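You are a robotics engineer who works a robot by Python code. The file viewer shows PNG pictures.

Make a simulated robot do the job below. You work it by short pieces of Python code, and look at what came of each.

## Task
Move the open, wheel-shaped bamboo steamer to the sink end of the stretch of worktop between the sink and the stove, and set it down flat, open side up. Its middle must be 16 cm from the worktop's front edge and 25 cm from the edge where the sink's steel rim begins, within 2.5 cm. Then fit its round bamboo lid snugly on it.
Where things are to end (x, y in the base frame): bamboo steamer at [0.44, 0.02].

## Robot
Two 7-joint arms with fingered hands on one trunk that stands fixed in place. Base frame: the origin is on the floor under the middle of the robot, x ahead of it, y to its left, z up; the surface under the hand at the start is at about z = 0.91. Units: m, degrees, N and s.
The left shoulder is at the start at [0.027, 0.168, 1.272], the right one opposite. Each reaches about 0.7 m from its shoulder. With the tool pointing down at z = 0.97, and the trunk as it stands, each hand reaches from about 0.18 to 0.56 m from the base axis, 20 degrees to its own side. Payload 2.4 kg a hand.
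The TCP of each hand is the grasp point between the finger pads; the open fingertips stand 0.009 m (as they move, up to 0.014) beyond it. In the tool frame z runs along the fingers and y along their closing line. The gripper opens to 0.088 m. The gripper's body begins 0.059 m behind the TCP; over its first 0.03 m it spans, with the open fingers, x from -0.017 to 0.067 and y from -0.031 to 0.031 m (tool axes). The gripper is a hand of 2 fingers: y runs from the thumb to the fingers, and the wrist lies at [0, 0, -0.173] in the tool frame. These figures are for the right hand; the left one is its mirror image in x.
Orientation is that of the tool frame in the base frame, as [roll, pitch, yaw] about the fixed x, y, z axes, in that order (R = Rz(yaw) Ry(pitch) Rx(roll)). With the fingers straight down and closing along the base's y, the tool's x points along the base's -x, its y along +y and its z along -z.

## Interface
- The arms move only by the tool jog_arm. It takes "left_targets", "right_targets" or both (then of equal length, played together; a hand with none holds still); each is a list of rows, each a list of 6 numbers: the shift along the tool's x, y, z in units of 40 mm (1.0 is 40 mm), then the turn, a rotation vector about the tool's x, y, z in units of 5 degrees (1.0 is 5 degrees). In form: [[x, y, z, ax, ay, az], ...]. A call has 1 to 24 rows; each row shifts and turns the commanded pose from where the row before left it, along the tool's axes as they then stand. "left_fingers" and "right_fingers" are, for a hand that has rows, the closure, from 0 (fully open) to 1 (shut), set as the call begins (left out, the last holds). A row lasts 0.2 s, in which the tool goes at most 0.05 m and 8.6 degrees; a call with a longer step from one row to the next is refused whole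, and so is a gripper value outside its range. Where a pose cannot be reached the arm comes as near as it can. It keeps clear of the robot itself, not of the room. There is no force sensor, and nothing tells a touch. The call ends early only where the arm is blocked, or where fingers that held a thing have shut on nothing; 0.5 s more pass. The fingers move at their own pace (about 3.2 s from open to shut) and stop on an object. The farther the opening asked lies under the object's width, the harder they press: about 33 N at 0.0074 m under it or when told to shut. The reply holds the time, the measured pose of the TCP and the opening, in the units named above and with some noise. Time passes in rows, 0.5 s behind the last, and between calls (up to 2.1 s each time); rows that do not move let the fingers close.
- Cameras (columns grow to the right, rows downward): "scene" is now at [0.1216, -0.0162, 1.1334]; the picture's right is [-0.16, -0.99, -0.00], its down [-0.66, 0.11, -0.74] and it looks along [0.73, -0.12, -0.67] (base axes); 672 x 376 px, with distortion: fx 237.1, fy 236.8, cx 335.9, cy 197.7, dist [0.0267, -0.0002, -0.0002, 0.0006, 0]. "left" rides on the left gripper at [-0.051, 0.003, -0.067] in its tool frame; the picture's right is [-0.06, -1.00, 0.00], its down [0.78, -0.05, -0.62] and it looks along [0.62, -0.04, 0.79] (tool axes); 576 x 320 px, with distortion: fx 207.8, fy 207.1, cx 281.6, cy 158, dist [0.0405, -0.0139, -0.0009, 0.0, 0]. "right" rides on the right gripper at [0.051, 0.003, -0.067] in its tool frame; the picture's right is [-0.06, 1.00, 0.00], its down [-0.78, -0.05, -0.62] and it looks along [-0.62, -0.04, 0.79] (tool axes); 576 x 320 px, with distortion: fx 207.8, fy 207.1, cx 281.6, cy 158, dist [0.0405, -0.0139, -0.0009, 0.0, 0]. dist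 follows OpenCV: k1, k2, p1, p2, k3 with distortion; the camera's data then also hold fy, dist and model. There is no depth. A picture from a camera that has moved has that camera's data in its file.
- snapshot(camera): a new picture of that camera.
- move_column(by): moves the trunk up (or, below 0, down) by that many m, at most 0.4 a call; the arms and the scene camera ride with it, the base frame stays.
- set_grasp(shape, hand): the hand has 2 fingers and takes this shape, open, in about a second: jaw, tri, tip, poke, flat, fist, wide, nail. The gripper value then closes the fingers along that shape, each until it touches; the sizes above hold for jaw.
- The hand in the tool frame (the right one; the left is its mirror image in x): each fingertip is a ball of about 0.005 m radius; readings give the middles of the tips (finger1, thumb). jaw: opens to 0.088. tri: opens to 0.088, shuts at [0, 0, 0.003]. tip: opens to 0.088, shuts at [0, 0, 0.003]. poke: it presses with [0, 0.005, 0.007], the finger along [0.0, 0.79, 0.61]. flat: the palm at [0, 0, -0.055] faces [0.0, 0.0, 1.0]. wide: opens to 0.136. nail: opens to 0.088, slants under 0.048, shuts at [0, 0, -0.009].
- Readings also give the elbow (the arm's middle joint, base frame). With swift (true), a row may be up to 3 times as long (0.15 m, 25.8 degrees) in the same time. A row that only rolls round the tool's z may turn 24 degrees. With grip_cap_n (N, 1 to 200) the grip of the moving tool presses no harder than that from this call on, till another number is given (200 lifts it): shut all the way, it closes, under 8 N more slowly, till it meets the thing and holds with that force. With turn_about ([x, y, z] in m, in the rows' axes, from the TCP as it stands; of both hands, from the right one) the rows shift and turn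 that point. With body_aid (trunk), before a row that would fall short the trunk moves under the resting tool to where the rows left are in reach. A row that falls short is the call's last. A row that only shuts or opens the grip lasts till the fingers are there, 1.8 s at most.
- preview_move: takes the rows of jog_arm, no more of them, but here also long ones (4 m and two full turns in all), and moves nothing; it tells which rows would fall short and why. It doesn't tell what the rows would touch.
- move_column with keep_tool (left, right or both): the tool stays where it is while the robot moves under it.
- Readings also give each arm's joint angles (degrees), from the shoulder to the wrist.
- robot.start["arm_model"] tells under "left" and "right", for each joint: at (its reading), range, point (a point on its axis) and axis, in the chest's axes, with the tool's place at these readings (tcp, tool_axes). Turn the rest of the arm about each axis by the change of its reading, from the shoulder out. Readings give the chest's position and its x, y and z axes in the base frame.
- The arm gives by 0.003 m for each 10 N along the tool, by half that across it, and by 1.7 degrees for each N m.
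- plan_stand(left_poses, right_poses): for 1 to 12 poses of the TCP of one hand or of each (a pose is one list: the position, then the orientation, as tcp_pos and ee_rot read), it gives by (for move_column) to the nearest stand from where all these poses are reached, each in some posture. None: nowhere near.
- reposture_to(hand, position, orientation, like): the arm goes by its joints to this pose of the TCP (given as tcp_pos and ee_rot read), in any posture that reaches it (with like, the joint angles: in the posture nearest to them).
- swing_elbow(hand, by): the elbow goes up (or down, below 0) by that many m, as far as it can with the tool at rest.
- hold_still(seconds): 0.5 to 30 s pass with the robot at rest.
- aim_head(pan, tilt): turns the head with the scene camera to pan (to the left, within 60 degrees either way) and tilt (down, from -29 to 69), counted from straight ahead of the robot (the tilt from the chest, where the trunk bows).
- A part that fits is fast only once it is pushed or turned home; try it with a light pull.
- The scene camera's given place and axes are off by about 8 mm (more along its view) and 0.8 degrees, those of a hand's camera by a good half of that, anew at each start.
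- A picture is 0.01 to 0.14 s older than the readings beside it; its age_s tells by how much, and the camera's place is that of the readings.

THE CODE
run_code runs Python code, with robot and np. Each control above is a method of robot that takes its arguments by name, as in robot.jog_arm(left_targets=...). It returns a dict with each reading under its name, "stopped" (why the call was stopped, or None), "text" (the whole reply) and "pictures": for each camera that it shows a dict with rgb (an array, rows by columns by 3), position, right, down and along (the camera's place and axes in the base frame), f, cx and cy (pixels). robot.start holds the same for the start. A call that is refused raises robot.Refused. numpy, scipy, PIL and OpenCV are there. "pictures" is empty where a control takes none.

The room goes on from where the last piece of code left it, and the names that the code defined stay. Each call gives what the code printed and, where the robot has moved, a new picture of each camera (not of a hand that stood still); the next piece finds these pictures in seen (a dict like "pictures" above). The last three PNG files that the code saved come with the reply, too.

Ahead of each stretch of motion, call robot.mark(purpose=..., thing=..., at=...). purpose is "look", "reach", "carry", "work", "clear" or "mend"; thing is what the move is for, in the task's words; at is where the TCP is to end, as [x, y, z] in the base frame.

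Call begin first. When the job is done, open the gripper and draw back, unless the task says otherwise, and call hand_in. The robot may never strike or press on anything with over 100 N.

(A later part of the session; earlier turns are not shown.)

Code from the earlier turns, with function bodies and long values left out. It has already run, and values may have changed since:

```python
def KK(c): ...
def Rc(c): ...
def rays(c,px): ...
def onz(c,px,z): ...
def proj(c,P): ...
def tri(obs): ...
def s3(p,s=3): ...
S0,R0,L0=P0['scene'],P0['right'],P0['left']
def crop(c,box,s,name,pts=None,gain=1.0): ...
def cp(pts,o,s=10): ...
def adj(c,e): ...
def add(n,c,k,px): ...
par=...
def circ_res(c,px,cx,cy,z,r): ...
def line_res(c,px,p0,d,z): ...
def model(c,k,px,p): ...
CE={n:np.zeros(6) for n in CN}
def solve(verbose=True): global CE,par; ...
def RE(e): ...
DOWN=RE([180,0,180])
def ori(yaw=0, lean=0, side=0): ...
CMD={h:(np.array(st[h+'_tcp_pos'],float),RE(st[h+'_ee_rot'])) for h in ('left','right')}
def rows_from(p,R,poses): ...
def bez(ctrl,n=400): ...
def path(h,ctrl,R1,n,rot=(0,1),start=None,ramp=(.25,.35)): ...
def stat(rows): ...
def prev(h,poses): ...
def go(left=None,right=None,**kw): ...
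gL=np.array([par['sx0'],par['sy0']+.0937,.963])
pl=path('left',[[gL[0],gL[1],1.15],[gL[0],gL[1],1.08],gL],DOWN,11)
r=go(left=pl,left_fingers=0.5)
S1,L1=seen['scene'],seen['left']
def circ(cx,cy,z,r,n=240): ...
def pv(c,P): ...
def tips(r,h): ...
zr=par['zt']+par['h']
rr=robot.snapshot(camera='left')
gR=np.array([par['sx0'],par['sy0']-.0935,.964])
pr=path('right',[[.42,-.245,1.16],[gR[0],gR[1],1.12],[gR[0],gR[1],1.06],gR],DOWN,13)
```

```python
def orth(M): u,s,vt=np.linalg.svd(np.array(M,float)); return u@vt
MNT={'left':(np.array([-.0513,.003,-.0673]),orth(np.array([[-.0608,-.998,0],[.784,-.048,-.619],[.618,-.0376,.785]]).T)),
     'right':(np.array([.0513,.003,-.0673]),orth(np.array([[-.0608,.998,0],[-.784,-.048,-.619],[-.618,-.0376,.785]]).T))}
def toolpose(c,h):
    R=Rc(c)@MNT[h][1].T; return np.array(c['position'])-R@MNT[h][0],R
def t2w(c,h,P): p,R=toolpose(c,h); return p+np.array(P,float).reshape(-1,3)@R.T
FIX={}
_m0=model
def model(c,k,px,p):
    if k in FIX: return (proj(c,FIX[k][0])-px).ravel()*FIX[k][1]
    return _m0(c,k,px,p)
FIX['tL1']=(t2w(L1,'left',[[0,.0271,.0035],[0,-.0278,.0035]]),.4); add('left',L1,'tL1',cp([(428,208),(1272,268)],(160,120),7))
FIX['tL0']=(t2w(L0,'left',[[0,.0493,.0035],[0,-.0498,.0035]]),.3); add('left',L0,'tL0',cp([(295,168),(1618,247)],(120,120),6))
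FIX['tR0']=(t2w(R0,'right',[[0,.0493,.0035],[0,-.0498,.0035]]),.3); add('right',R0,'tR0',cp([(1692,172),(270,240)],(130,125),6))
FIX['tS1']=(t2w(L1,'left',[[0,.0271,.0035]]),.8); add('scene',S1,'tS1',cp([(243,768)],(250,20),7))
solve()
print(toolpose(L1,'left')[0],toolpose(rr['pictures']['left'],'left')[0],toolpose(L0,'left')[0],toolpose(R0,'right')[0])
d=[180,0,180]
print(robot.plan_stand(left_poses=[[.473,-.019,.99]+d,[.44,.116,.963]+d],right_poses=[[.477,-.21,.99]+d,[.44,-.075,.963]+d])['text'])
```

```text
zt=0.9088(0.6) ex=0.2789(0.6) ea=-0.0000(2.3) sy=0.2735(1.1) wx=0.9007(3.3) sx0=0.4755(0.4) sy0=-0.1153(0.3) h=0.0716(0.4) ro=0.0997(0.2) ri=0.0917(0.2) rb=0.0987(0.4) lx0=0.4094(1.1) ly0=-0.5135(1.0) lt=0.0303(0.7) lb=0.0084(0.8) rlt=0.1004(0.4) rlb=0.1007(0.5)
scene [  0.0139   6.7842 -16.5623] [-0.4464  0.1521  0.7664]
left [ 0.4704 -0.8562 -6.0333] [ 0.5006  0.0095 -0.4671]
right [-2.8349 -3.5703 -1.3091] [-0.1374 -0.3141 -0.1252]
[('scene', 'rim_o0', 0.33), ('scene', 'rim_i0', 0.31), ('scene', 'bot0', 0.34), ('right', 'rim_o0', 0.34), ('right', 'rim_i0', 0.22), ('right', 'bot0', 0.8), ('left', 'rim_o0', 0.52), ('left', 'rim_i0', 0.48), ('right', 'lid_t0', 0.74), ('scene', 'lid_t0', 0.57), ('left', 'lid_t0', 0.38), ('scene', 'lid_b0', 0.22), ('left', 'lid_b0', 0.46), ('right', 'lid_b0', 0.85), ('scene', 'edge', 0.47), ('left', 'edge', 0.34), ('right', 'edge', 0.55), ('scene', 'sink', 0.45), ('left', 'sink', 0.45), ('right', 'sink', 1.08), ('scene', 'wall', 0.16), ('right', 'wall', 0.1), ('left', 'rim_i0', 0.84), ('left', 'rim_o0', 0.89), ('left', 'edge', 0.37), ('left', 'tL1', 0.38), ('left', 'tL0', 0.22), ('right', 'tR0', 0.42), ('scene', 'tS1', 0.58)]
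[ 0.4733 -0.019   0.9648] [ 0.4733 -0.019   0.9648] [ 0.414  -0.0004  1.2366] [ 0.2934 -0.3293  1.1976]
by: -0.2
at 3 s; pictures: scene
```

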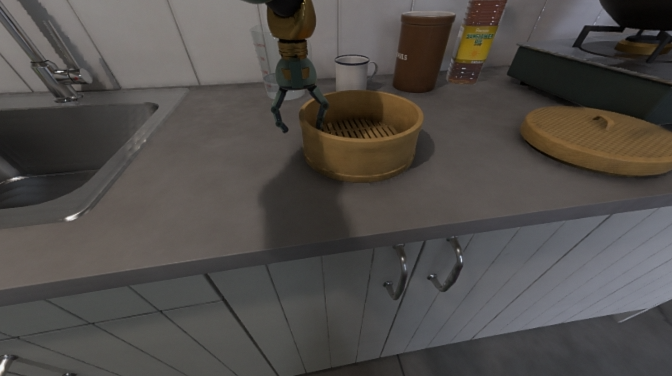

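```python
CMD['left']=(np.array([.4732,-.019,.9648]),DOWN); CMD['right']=(np.array([.2934,-.329,1.1973]),DOWN)
gL=CMD['left'][0].copy(); gR=np.array([.4775,-.209,.9645])
D=np.array([.44-.4755,.021+.114,0])
up=np.array([0,0,.03])
pR=[([.43,-.24,1.13],DOWN),([gR[0],gR[1],1.04],DOWN),(gR,DOWN),(gR+up,DOWN),(gR+up+D/2,DOWN),(gR+up+D,DOWN),(gR+D,DOWN),(gR+D+2*up,DOWN),([.41,-.35,1.05],ori(-15)),([.409,-.513,1.02],ori(-26)),([.409,-.513,.957],ori(-26)),([.409,-.513,1.05],ori(-26)),([.44,-.2,1.06],ori(-10)),([.44,.021,1.06],ori(0)),([.44,.021,1.02],ori(0))]
pL=[(gL,DOWN)]*3+[(gL+up,DOWN),(gL+up+D/2,DOWN),(gL+up+D,DOWN),(gL+D,DOWN),(gL+D+2*up,DOWN)]+[([.44,.22,1.06],ori(80))]*7
r=robot.preview_move(left_targets=rows_from(*CMD['left'],pL),right_targets=rows_from(*CMD['right'],pR)); print(r['text'])
```

```text
right hand would fall short: row 11 (row 11: the arm is stretched; short by 0.033 m and 0.0 degrees; the last pose is in reach with the trunk moved by -0.2 m; with body_aid the robot looks for a place from which the rows are in reach)
left fingertips at the last pose, as now bent (base frame): [[0.413, 0.225, 1.056], [0.467, 0.215, 1.057]]
right fingertips at the last pose, as now bent (base frame): [[0.438, 0.071, 1.017], [0.438, -0.028, 1.018]]
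at 3 s; pictures: scene
```

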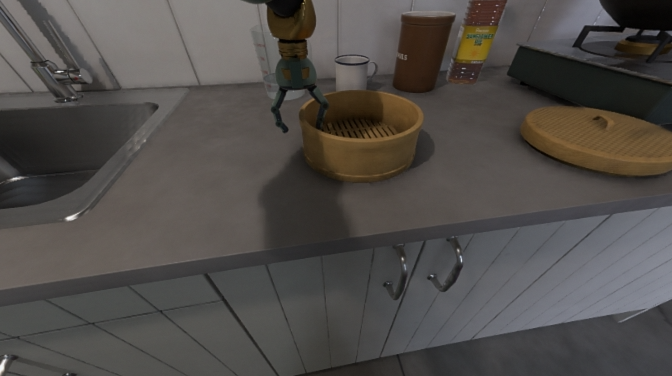

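```python
pr=path('right',[[.42,-.245,1.16],[gR[0],gR[1],1.12],[gR[0],gR[1],1.06],gR],DOWN,13)
print(stat(rows_from(*CMD['right'],pr))); print(np.array([p for p,_ in pr]))
robot.mark(purpose='reach',thing='bamboo steamer',at=gR.tolist())
r=go(right=pr,right_fingers=0.5)
def snap(n): return robot.snapshot(camera=n)['pictures'][n]
S2,R2=snap('scene'),snap('right')
def show(c,n,box,s,f,i='0',extra=[],gain=1.5):
    ca=adj(c,CE[n]); zr=par['zt']+par['h']
    crop(c,box,s,f,gain=gain,pts=[(pv(ca,circ(par['sx'+i],par['sy'+i],zr,par['ro'])),(255,0,0)),(pv(ca,circ(par['sx'+i],par['sy'+i],zr,par['ri'])),(0,255,0))]+[(pv(ca,e),(0,255,255)) for e in extra])
show(S2,'scene',(260,20,480,195),7,'a.png',extra=[tips(r,'right'),tips(r,'left')]); show(R2,'right',(0,0,576,320),3,'b.png',extra=[tips(r,'right')])
print(toolpose(R2,'right')[0])
```

```text
(13, np.float64(0.0398), np.float64(0.0))
[[ 0.2984 -0.3257  1.1958]
 [ 0.3132 -0.3159  1.1912]
 [ 0.3378 -0.2997  1.1829]
 [ 0.3694 -0.2789  1.1704]
 [ 0.4001 -0.2588  1.1551]
 [ 0.4289 -0.2402  1.135 ]
 [ 0.4532 -0.2245  1.1078]
 [ 0.4689 -0.2145  1.0729]
 [ 0.4756 -0.2102  1.0344]
 [ 0.4772 -0.2092  1.0039]
 [ 0.4775 -0.209   0.982 ]
 [ 0.4775 -0.209   0.9689]
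 [ 0.4775 -0.209   0.9645]]
right cmd [ 0.4775 -0.209   0.9645] [180.   0. 180.]
clock: 7.3
left_tcp_pos: [0.4724, -0.019, 0.9647]
left_ee_rot: [179.9, -0.1, 180.0]
left_finger_gap: 0.0437
left_shape: jaw
left_fingertips: [[0.0002, 0.0271, 0.0037], [0.0004, -0.0278, 0.0033]]
left_joint angles: [76.3, 1.7, -92.6, 49.5, -100.0, 77.7, -40.8]
left_elbow: [0.2872, 0.1509, 1.1986]
right_tcp_pos: [0.474, -0.2085, 0.9658]
right_ee_rot: [179.9, -0.2, 180.0]
right_finger_gap: 0.0436
right_shape: jaw
right_fingertips: [[-0.0004, 0.0263, 0.0034], [-0.0004, -0.0279, 0.0029]]
right_joint angles: [68.7, 36.6, -77.4, 67.5, -106.4, 81.6, 120.1]
right_elbow: [0.2464, -0.3072, 1.1842]
right joints allow a turn about the tool's z of: [50.0, -290.0]
trunk travel left (down, up): [-0.5, 0.349]
chest position: [0.0117, -0.0011, 1.2706]
chest axes: [[0.9994, 0.0, -0.0341], [0.0, 1.0, 0.001], [0.0341, -0.001, 0.9994]]
head pan, tilt: [-9.2, 42.1]
[ 0.4756 -0.208   0.9663]
at 7 s; pictures: scene, right, a.png, b.png
```

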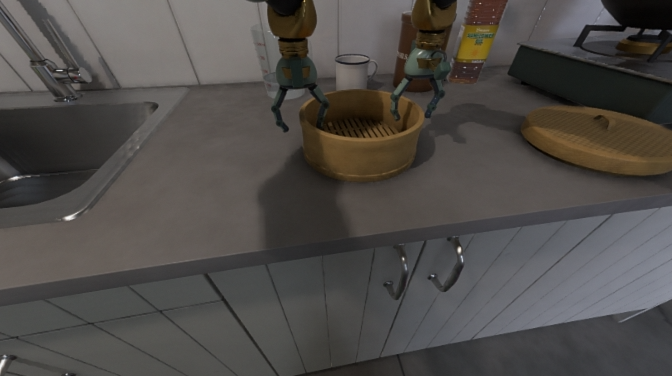

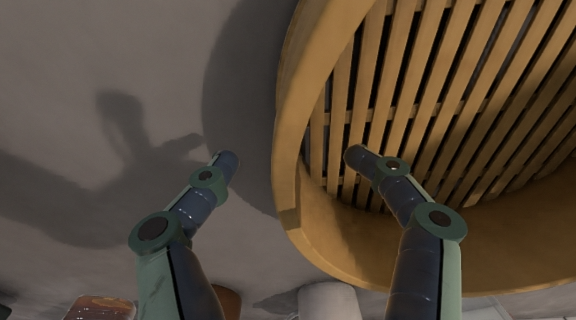

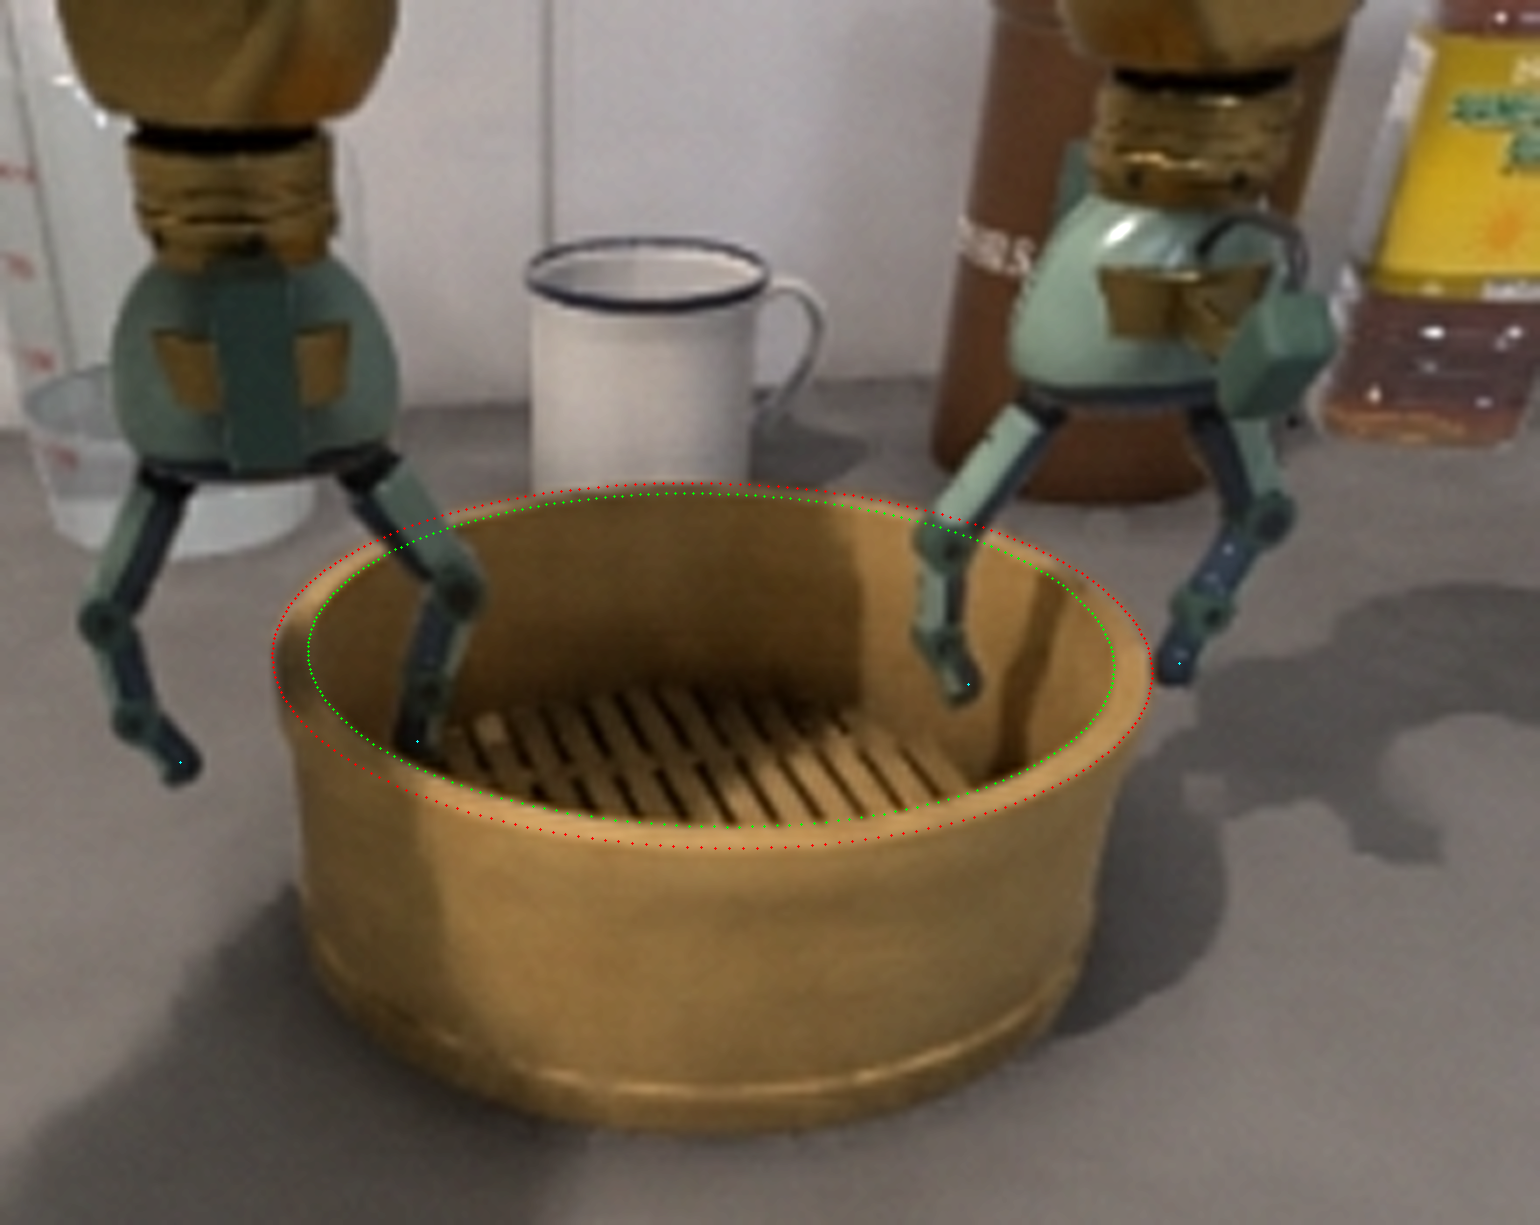

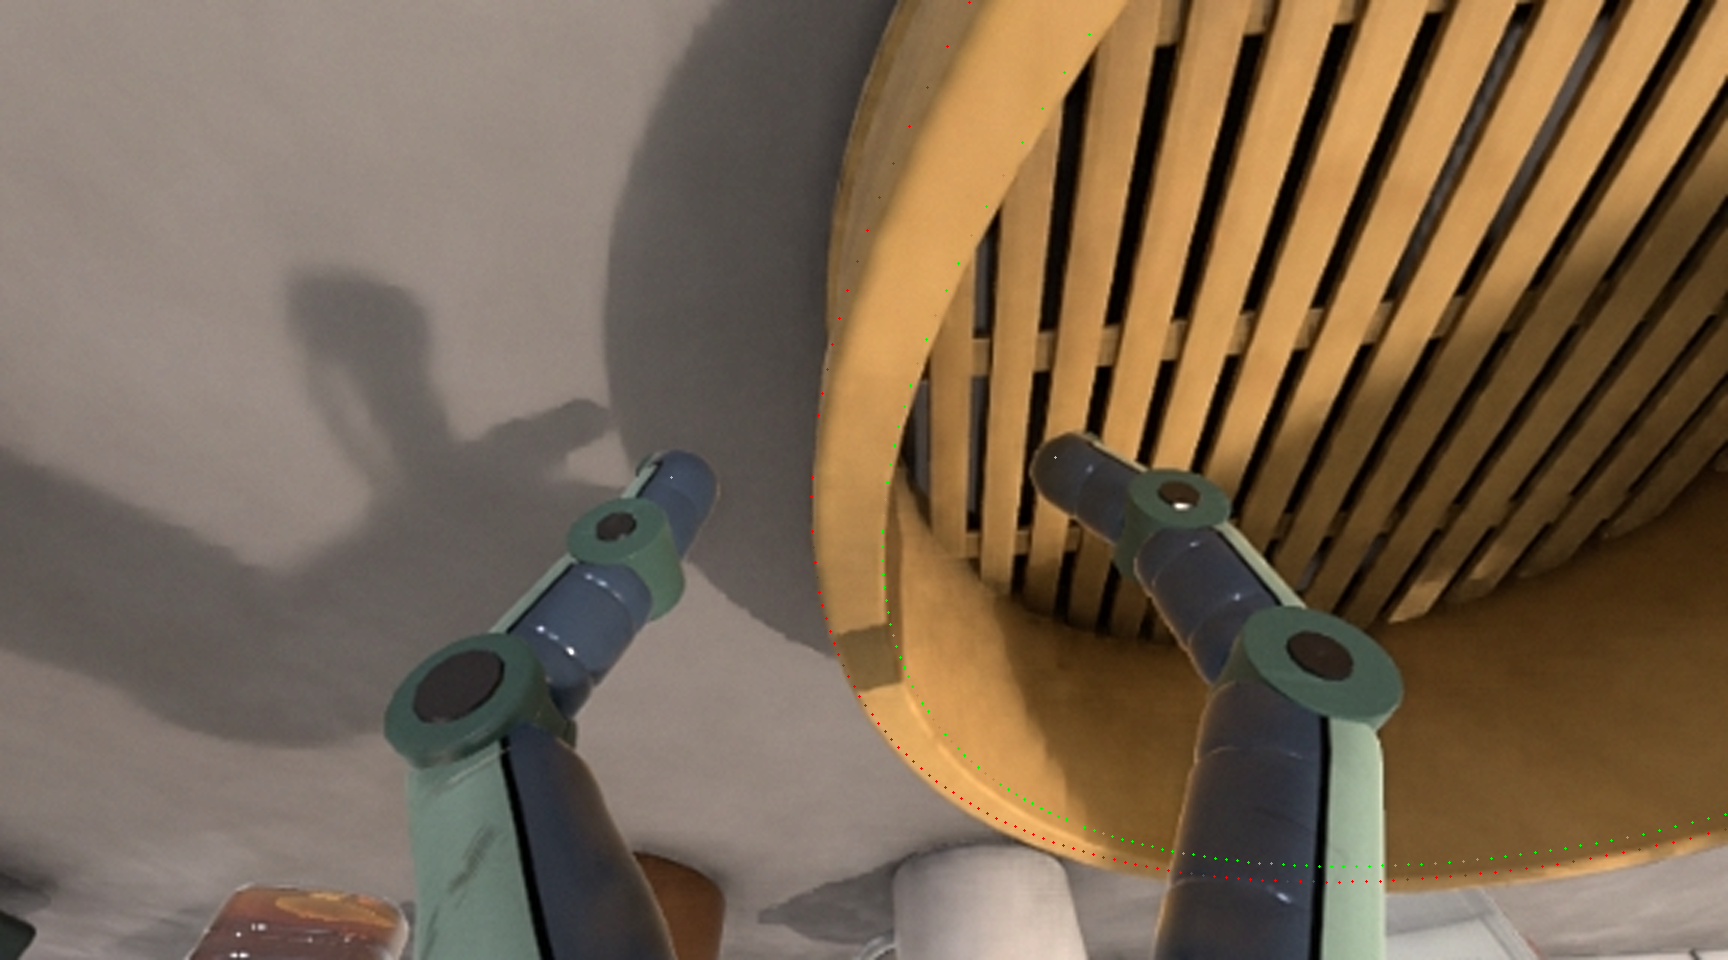

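```python
add('right',R2,'rim_i0',s3([(1130,3),(1075,85),(1020,170),(975,245),(935,340),(905,425),(887,510),(884,590),(900,675),(935,735),(1000,795),(1080,838)]))
add('right',R2,'rim_o0',s3([(992,3),(940,90),(895,180),(858,275),(828,365),(814,450),(813,540),(828,625),(860,700),(910,765),(980,820),(1060,855),(1150,879),(1420,891),(1520,881),(1620,866),(1720,845)]))
FIX['tR2']=(t2w(R2,'right',[[0,.0268,.0035],[0,-.0278,.0035]]),.4); add('right',R2,'tR2',s3([(1066,470),(684,487)]))
FIX['tS2']=(t2w(R2,'right',[[0,.0268,.0035],[0,-.0278,.0035]]),.8); add('scene',S2,'tS2',cp([(962,686),(1176,666)],(260,20),7))
solve()
robot.mark(purpose='reach',thing='bamboo steamer',at=gR.tolist())
r=go(left=[CMD['left']],right=[CMD['right']],left_fingers=1,right_fingers=1,grip_cap_n=20)
```

```text
zt=0.9095(0.5) ex=0.2793(0.5) ea=0.0033(1.9) sy=0.2732(1.1) wx=0.9034(2.8) sx0=0.4761(0.3) sy0=-0.1155(0.2) h=0.0718(0.4) ro=0.0997(0.1) ri=0.0918(0.1) rb=0.0986(0.4) lx0=0.4104(0.8) ly0=-0.5121(0.6) lt=0.0312(0.7) lb=0.0093(0.8) rlt=0.0998(0.2) rlb=0.1001(0.4)
scene [  1.3759   5.876  -16.6611] [-0.4355  0.0243  0.6032]
left [ 0.5378 -0.6565 -6.835 ] [ 0.4802  0.0791 -0.5373]
right [-3.3158 -4.5823 -0.187 ] [-0.4526 -0.179  -0.2416]
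[('scene', 'rim_o0', 0.33), ('scene', 'rim_i0', 0.35), ('scene', 'bot0', 0.35), ('right', 'rim_o0', 0.49), ('right', 'rim_i0', 0.41), ('right', 'bot0', 0.77), ('left', 'rim_o0', 0.58), ('left', 'rim_i0', 0.47), ('right', 'lid_t0', 0.78), ('scene', 'lid_t0', 0.59), ('left', 'lid_t0', 0.44), ('scene', 'lid_b0', 0.21), ('left', 'lid_b0', 0.47), ('right', 'lid_b0', 0.85), ('scene', 'edge', 0.44), ('left', 'edge', 0.19), ('right', 'edge', 0.47), ('scene', 'sink', 0.39), ('left', 'sink', 0.44), ('right', 'sink', 1.25), ('scene', 'wall', 0.21), ('right', 'wall', 0.14), ('left', 'rim_i0', 0.8), ('left', 'rim_o0', 0.91), ('left', 'edge', 0.36), ('left', 'tL1', 0.37), ('left', 'tL0', 0.26), ('right', 'tR0', 0.16), ('scene', 'tS1', 0.4), ('right', 'rim_i0', 0.47), ('right', 'rim_o0', 1.08), ('right', 'tR2', 0.51), ('scene', 'tS2', 0.09)]
left cmd [ 0.4732 -0.019   0.9648] [180.   0. 180.]
right cmd [ 0.4775 -0.209   0.9645] [180.   0. 180.]
clock: 9.8
left_tcp_pos: [0.4724, -0.0187, 0.9643]
left_ee_rot: [179.8, -0.1, 179.9]
left_finger_gap: 0.0056
left_shape: jaw
left_fingertips: [[0.0002, 0.0073, 0.0015], [0.0004, -0.0062, 0.0016]]
left_joint angles: [76.3, 1.8, -92.7, 49.6, -100.0, 77.7, -40.8]
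left_elbow: [0.2897, 0.148, 1.1965]
right_tcp_pos: [0.4741, -0.2087, 0.9655]
right_ee_rot: [179.9, -0.2, 179.9]
right_finger_gap: 0.0054
right_shape: jaw
right_fingertips: [[-0.0003, 0.0056, 0.003], [-0.0004, -0.0064, 0.0018]]
right_joint angles: [68.7, 36.6, -77.4, 67.5, -106.4, 81.6, 120.2]
right_elbow: [0.2427, -0.3069, 1.1838]
left joints allow a turn about the tool's z of: [130.0, -220.0]
right joints allow a turn about the tool's z of: [50.0, -290.0]
trunk travel left (down, up): [-0.5, 0.349]
chest position: [0.012, -0.0011, 1.2706]
chest axes: [[0.9994, 0.0001, -0.0343], [0.0, 1.0, 0.001], [0.0343, -0.001, 0.9994]]
head pan, tilt: [-9.2, 42.1]
at 10 s; pictures: scene, right, left
```

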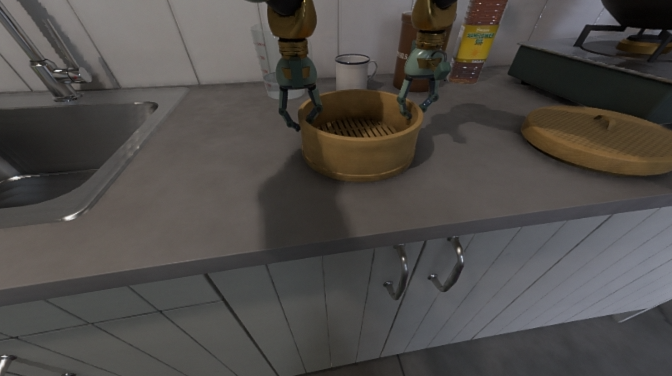

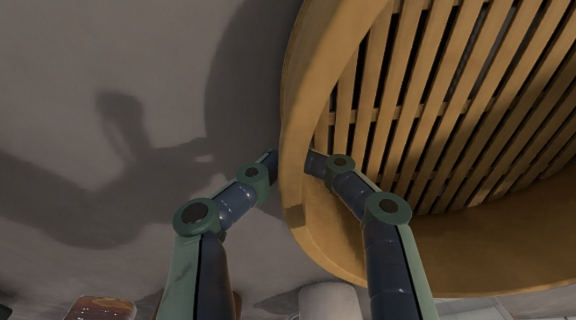

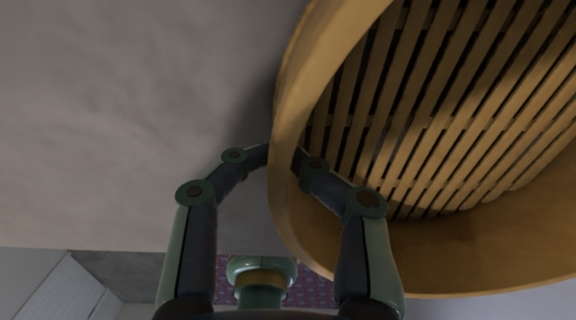

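```python
S3,R3,L3=seen['scene'],seen['right'],seen['left']
D=np.array([.44-.476,.021+.1145,0])
rel=[[0,0,.04],[0,0,.045],D+[0,0,.045],D+[0,0,.04],D+[0,0,.02]]
pl=path('left',[gL+np.array(x) for x in rel],DOWN,12); pr=[(p-gL+gR,R) for p,R in pl]
print(stat(rows_from(*CMD['left'],pl)))
pvw=robot.preview_move(left_targets=rows_from(*CMD['left'],pl),right_targets=rows_from(*CMD['right'],pr)); print(pvw['text'])
assert 'every row' in pvw['text']
robot.mark(purpose='carry',thing='bamboo steamer',at=(gL+D).tolist())
r=go(left=pl,right=pr)
```

```text
(12, np.float64(0.0209), np.float64(0.0))
every row is in reach
left fingertips at the last pose, as now bent (base frame): [[0.436, 0.123, 0.981], [0.436, 0.11, 0.982]]
right fingertips at the last pose, as now bent (base frame): [[0.439, -0.066, 0.983], [0.439, -0.079, 0.984]]
left cmd [0.4372 0.1165 0.9848] [180.   0. 180.]
right cmd [ 0.4415 -0.0735  0.9845] [180.   0. 180.]
clock: 12.6
left_tcp_pos: [0.435, 0.1179, 0.9844]
left_ee_rot: [179.9, -0.1, 179.9]
left_finger_gap: 0.0053
left_shape: jaw
left_fingertips: [[0.0002, 0.0073, 0.0015], [0.0004, -0.0062, 0.0016]]
left_joint angles: [78.0, 33.5, -92.5, 84.6, -100.8, 79.0, -37.7]
left_elbow: [0.2613, 0.2927, 1.2109]
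right_tcp_pos: [0.4376, -0.0701, 0.9862]
right_ee_rot: [180.0, -0.2, 179.9]
right_finger_gap: 0.0053
right_shape: jaw
right_fingertips: [[-0.0003, 0.0056, 0.003], [-0.0004, -0.0064, 0.0018]]
right_joint angles: [69.6, 24.9, -79.0, 80.5, -109.9, 87.9, 144.1]
right_elbow: [0.2655, -0.2578, 1.178]
left joints allow a turn about the tool's z of: [130.0, -210.0]
right joints allow a turn about the tool's z of: [30.0, -310.0]
trunk travel left (down, up): [-0.5, 0.349]
chest position: [0.0128, -0.0003, 1.271]
chest axes: [[0.9994, 0.0, -0.0341], [0.0, 1.0, -0.0002], [0.0341, 0.0002, 0.9994]]
head pan, tilt: [-9.2, 42.1]
at 13 s; pictures: scene, right, left
```

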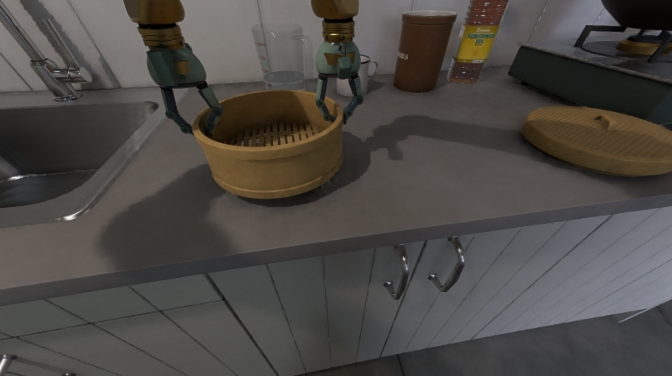

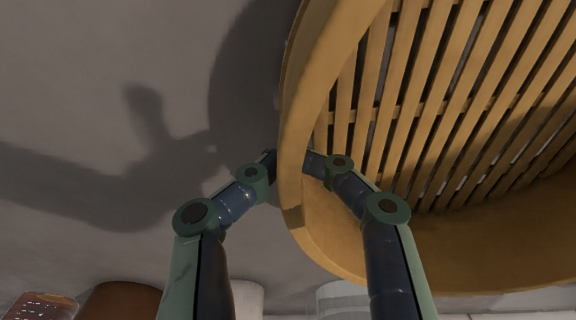

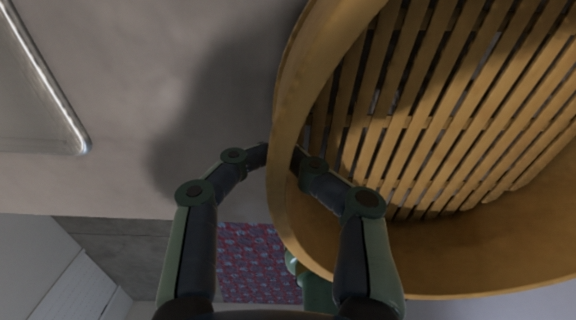

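```python
S4,R4,L4=seen['scene'],seen['right'],seen['left']
pl=path('left',[CMD['left'][0]+[0.0005,-.001,-.0215]],DOWN,4,ramp=(.2,.7)); pr=[(p-gL+gR,R) for p,R in pl]
r=go(left=pl,right=pr)
S5=snap('scene'); par['sx1'],par['sy1']=.4395,.022
show(S5,'scene',(160,60,380,215),7,'a.png',i='1',extra=[circ(par['sx1'],par['sy1'],par['zt'],par['rb'])])
```

```text
left cmd [0.4377 0.1155 0.9633] [180.   0. 180.]
right cmd [ 0.442  -0.0745  0.963 ] [180.   0. 180.]
clock: 14.3
left_tcp_pos: [0.4363, 0.1174, 0.9631]
left_ee_rot: [179.9, -0.1, 179.9]
left_finger_gap: 0.0052
left_shape: jaw
left_fingertips: [[0.0002, 0.0073, 0.0015], [0.0004, -0.0062, 0.0016]]
left_joint angles: [75.7, 32.0, -93.3, 81.8, -102.2, 76.6, -38.5]
left_elbow: [0.2594, 0.288, 1.2004]
right_tcp_pos: [0.4396, -0.0731, 0.9645]
right_ee_rot: [180.0, -0.2, 179.9]
right_finger_gap: 0.0053
right_shape: jaw
right_fingertips: [[-0.0003, 0.0056, 0.003], [-0.0004, -0.0064, 0.0018]]
right_joint angles: [67.7, 24.4, -79.9, 78.0, -111.3, 85.2, 142.6]
right_elbow: [0.265, -0.2536, 1.1699]
left joints allow a turn about the tool's z of: [130.0, -240.0]
right joints allow a turn about the tool's z of: [30.0, -310.0]
trunk travel left (down, up): [-0.5, 0.349]
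chest position: [0.0124, -0.0001, 1.271]
chest axes: [[0.9994, 0.0001, -0.0338], [-0.0001, 1.0, -0.0004], [0.0338, 0.0004, 0.9994]]
head pan, tilt: [-9.2, 42.1]
at 14 s; pictures: scene, right, left, a.png
```

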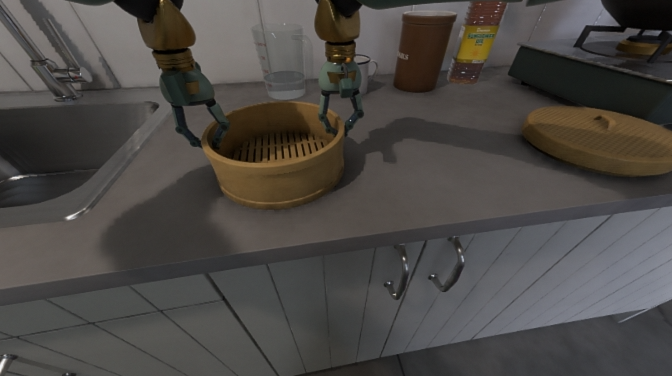

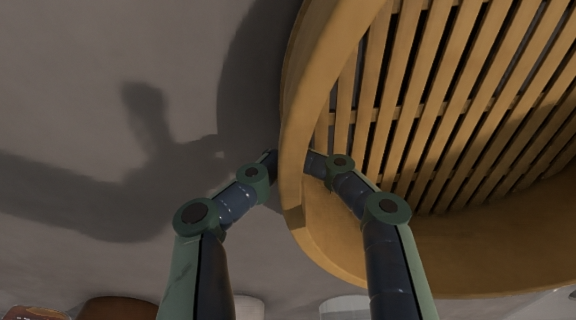

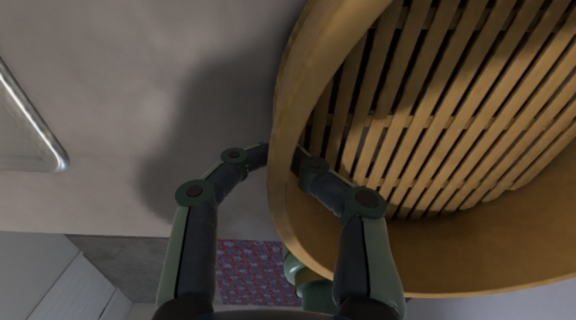

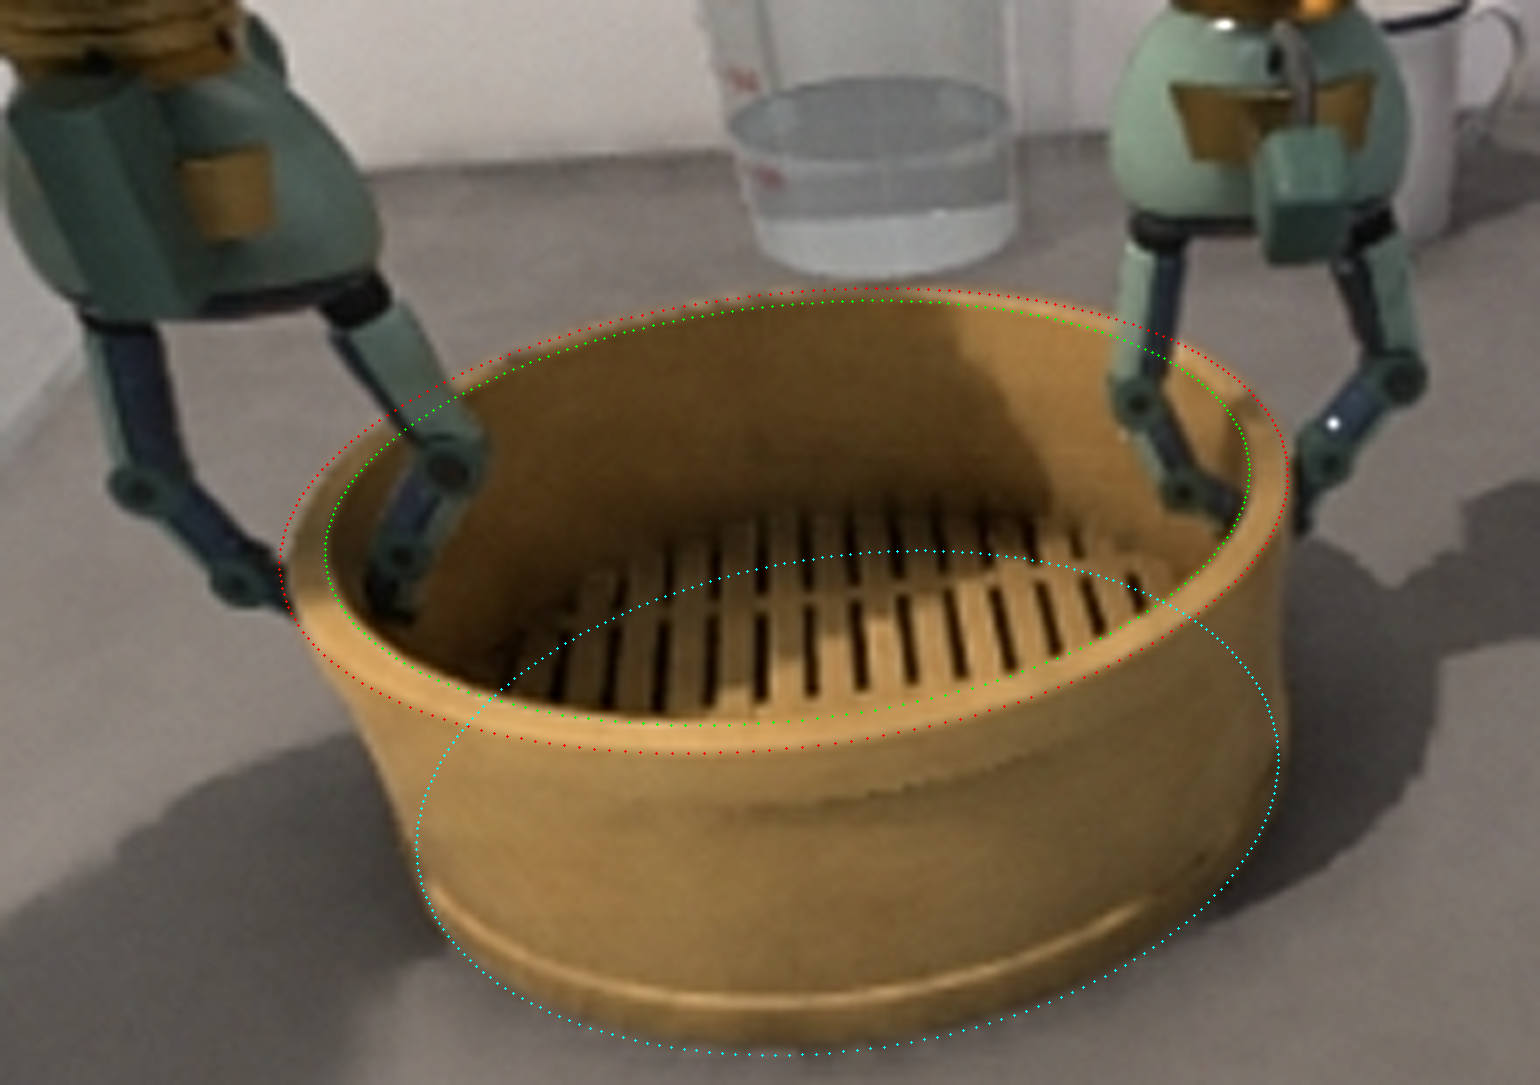

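```python
Sa,Ra=adj(S0,CE['scene']),adj(R0,CE['right'])
print('near top',tri([(Sa,cp((1008,305),(510,90))),(Ra,cp((708,715),(110,50)))]))
print('far top',tri([(Sa,cp((915,248),(510,90))),(Ra,cp((703,868),(110,50)))]))
print('near foot',tri([(Sa,cp((978,398),(510,90))),(Ra,cp((730,660),(110,50)))]))
H=onz(Ra,cp([(709,715),(704,868),(680,790),(734,790)],(110,50)),.962);print(H,np.degrees(np.arctan2(*(H[1]-H[0])[1::-1])))
pL0,pR0=CMD['left'][0],CMD['right'][0]
hc=np.array([.4104,-.512,.957])
for lean in (-12,-16,-20):
    RG=ori(-25,lean)
    pre=hc+[0,0,.05]+RG.apply([0,0,-.01])
    pr=path('right',[pR0+[0,0,.09],pR0+[0,0,.11],[.42,-.3,1.07],pre+[0,0.02,.05],pre],RG,17,rot=(.12,.9))
    pl=path('left',[pL0+[0,0,.07],pL0+[0,0,.10],[.44,.22,1.07]],ori(70),12,rot=(.2,1),ramp=(.15,.5)); pl+=[pl[-1]]*5
    ex=[(hc,RG),(hc+[0,0,.08],RG),([.43,-.25,1.07],ori(-10,lean)),([.44,.021,1.06],ori(0,lean)),([.44,.021,1.015],ori(0,lean))]
    print(lean,stat(rows_from(*CMD['left'],pl)),stat(rows_from(*CMD['right'],pr)))
    print(robot.preview_move(left_targets=rows_from(*CMD['left'],pl+[pl[-1]]*5),right_targets=rows_from(*CMD['right'],pr+ex))['text'])
print(np.array([np.r_[p,q] for (p,_),(q,_) in zip(pr,pl)]))
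```

```text
near top (array([ 0.3933, -0.501 ,  0.9637]), [array([1.8, 0.8]), array([1.1, 1.3])])
far top (array([ 0.421 , -0.5148,  0.9611]), [array([0.2, 0.1]), array([0.1, 0.1])])
near foot (array([ 0.3893, -0.5017,  0.9506]), [array([1.1, 0.5]), array([0.6, 0.7])])
[[ 0.3918 -0.5027  0.962 ]
 [ 0.4203 -0.5142  0.962 ]
 [ 0.4051 -0.5125  0.962 ]
 [ 0.4056 -0.5037  0.962 ]] -21.961004972033262
-12 (17, np.float64(0.022), np.float64(10.79)) (17, np.float64(0.0428), np.float64(2.98))
every row is in reach
left fingertips at the last pose, as now bent (base frame): [[0.432, 0.222, 1.066], [0.445, 0.218, 1.067]]
right fingertips at the last pose, as now bent (base frame): [[0.438, 0.028, 1.013], [0.438, 0.015, 1.014]]
-16 (17, np.float64(0.022), np.float64(10.79)) (17, np.float64(0.0428), np.float64(3.19))
every row is in reach
left fingertips at the last pose, as now bent (base frame): [[0.432, 0.222, 1.066], [0.445, 0.218, 1.067]]
right fingertips at the last pose, as now bent (base frame): [[0.439, 0.029, 1.013], [0.438, 0.016, 1.014]]
-20 (17, np.float64(0.022), np.float64(10.79)) (17, np.float64(0.0428), np.float64(3.44))
every row is in reach
left fingertips at the last pose, as now bent (base frame): [[0.432, 0.222, 1.066], [0.445, 0.218, 1.067]]
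right fingertips at the last pose, as now bent (base frame): [[0.439, 0.029, 1.013], [0.438, 0.016, 1.014]]
[[ 0.442  -0.0745  0.968   0.4377  0.1155  0.9694]
 [ 0.442  -0.0747  0.9831  0.4377  0.1157  0.9877]
 [ 0.4417 -0.078   1.0081  0.4377  0.1173  1.0097]
 [ 0.4398 -0.0976  1.0364  0.4379  0.1229  1.0308]
 [ 0.4362 -0.1368  1.0526  0.4382  0.1361  1.0482]
 [ 0.4325 -0.1789  1.0595  0.4386  0.1552  1.0588]
 [ 0.4288 -0.2214  1.0626  0.439   0.1746  1.0643]
 [ 0.4252 -0.2641  1.0635  0.4394  0.1908  1.0672]
 [ 0.4217 -0.3067  1.0628  0.4396  0.2036  1.0687]
 [ 0.4183 -0.3493  1.0607  0.4398  0.2127  1.0695]
 [ 0.415  -0.3918  1.057   0.44    0.2182  1.0699]
 [ 0.4121 -0.4309  1.0515  0.44    0.22    1.07  ]
 [ 0.4099 -0.4625  1.0447  0.44    0.22    1.07  ]
 [ 0.4084 -0.4863  1.0366  0.44    0.22    1.07  ]
 [ 0.4076 -0.5017  1.0276  0.44    0.22    1.07  ]
 [ 0.4073 -0.5089  1.0196  0.44    0.22    1.07  ]
 [ 0.4073 -0.5106  1.0164  0.44    0.22    1.07  ]]
at 14 s; pictures: scene
```

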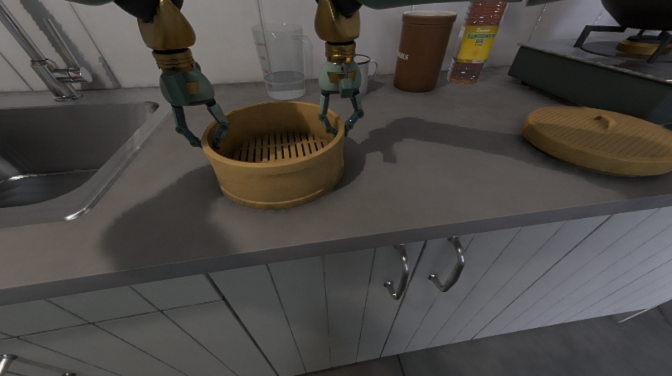

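```python
LEAN=-16; RG=ori(-23,LEAN)
pre=np.array([.405,-.509,1.0])
pr=path('right',[pR0+[0,0,.09],pR0+[0,0,.11],[.42,-.3,1.06],pre+[0,0.01,.05],pre],RG,17,rot=(.12,.9))
pl=path('left',[pL0+[0,0,.07],pL0+[0,0,.10],[.44,.22,1.07]],ori(70),17,rot=(.2,1),ramp=(.15,.35))
print(stat(rows_from(*CMD['left'],pl)),stat(rows_from(*CMD['right'],pr)))
t=robot.preview_move(left_targets=rows_from(*CMD['left'],pl),right_targets=rows_from(*CMD['right'],pr))['text']; assert 'every row' in t,t
assert stat(rows_from(*CMD['left'],pl))[2]<8.6
robot.mark(purpose='clear',thing='bamboo steamer',at=pL0.tolist())
r=go(left=[CMD['left']],right=[CMD['right']],left_fingers=.6,right_fingers=.6)
assert r['left_finger_gap']>.028 and r['right_finger_gap']>.028
R6,L6=snap('right'),snap('left')
robot.mark(purpose='reach',thing='bamboo lid',at=pre.tolist())
r=go(left=pl,right=pr,left_fingers=0)
```

```text
(17, np.float64(0.0139), np.float64(6.84)) (17, np.float64(0.0428), np.float64(3.01))
left cmd [0.4377 0.1155 0.9633] [180.   0. 180.]
right cmd [ 0.442  -0.0745  0.963 ] [180.   0. 180.]
clock: 15.5
left_tcp_pos: [0.4377, 0.1161, 0.9624]
left_ee_rot: [-180.0, -0.1, 180.0]
left_finger_gap: 0.0357
left_shape: jaw
left_fingertips: [[-0.0003, 0.0227, 0.0038], [-0.0004, -0.0222, 0.0034]]
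left_joint angles: [75.7, 31.9, -93.3, 81.5, -102.1, 76.5, -38.6]
left_elbow: [0.2621, 0.2859, 1.1994]
right_tcp_pos: [0.441, -0.0736, 0.965]
right_ee_rot: [180.0, -0.2, 180.0]
right_finger_gap: 0.0361
right_shape: jaw
right_fingertips: [[0.0004, 0.0224, 0.0032], [-0.0002, -0.0228, 0.0024]]
right_joint angles: [67.7, 24.4, -79.9, 77.8, -111.3, 85.1, 142.4]
right_elbow: [0.265, -0.2536, 1.1699]
left joints allow a turn about the tool's z of: [130.0, -240.0]
right joints allow a turn about the tool's z of: [30.0, -310.0]
trunk travel left (down, up): [-0.5, 0.349]
chest position: [0.0126, -0.0004, 1.271]
chest axes: [[0.9994, -0.0001, -0.0339], [0.0001, 1.0, -0.0002], [0.0339, 0.0002, 0.9994]]
head pan, tilt: [-9.2, 42.1]
left cmd [0.44 0.22 1.07] [ 180.    0. -110.]
right cmd [ 0.405 -0.509  1.   ] [180.  16. 157.]
clock: 20.1
left_tcp_pos: [0.4392, 0.219, 1.0687]
left_ee_rot: [-180.0, -0.2, -110.2]
left_finger_gap: 0.0873
left_shape: jaw
left_fingertips: [[0.0004, 0.0492, 0.0029], [-0.0003, -0.0505, 0.0031]]
left_joint angles: [84.3, 49.3, -84.6, 88.2, -94.8, 89.3, 18.5]
left_elbow: [0.2238, 0.3552, 1.2479]
right_tcp_pos: [0.4022, -0.5069, 1.0009]
right_ee_rot: [-180.0, 15.6, 157.2]
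right_finger_gap: 0.0361
right_shape: jaw
right_fingertips: [[0.0004, 0.0224, 0.0032], [-0.0002, -0.0228, 0.0024]]
right_joint angles: [60.1, 72.9, -68.9, 64.3, -98.0, 62.4, 104.3]
right_elbow: [0.1219, -0.4191, 1.2269]
left joints allow a turn about the tool's z of: [190.0, -150.0]
right joints allow a turn about the tool's z of: [60.0, -270.0]
trunk travel left (down, up): [-0.5, 0.349]
chest position: [0.0117, -0.0009, 1.2707]
chest axes: [[0.9995, 0.0, -0.0331], [0.0, 1.0, 0.0007], [0.0331, -0.0007, 0.9995]]
head pan, tilt: [-9.2, 42.1]
at 20 s; pictures: scene, right, left
```

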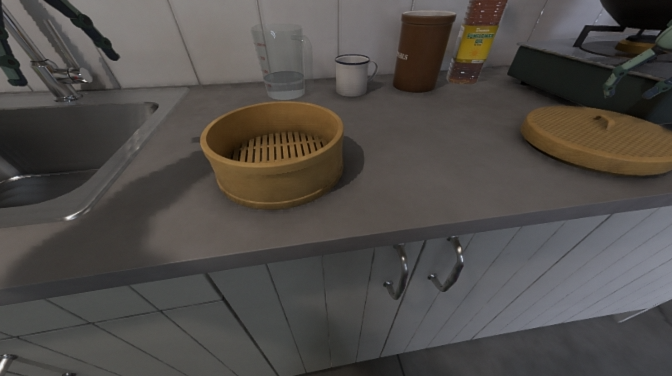

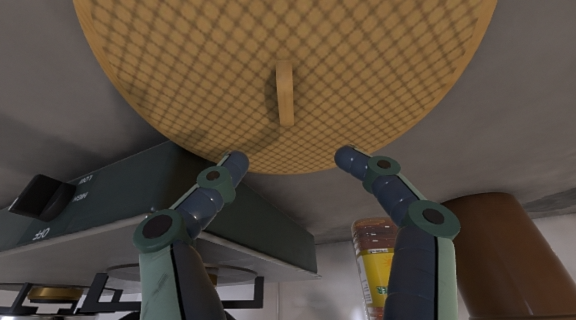

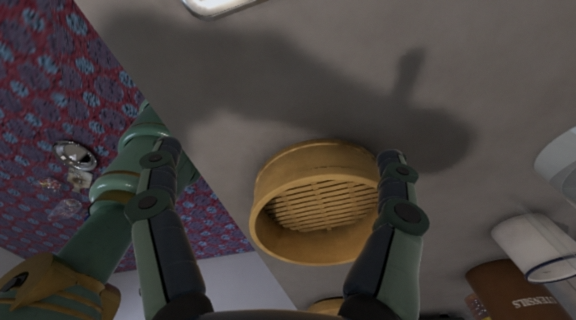

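```python
S7,R7,L7=seen['scene'],seen['right'],seen['left']
Ra7=adj(R7,CE['right'])
crop(R7,(0,0,576,320),3,'a.png',gain=1.4,pts=[(pv(Ra7,circ(par['lx0'],par['ly0'],par['zt']+par['lt'],par['rlt'])),(255,0,0))])
crop(R7,(245,45,325,140),12,'b.png',gain=1.6)
crop(S7,(575,60,672,145),14,'c.png',gain=1.7)
print(toolpose(R7,'right')[0])
```

```text
[ 0.4052 -0.5066  1.0008]
at 20 s; pictures: a.png, b.png, c.png
```

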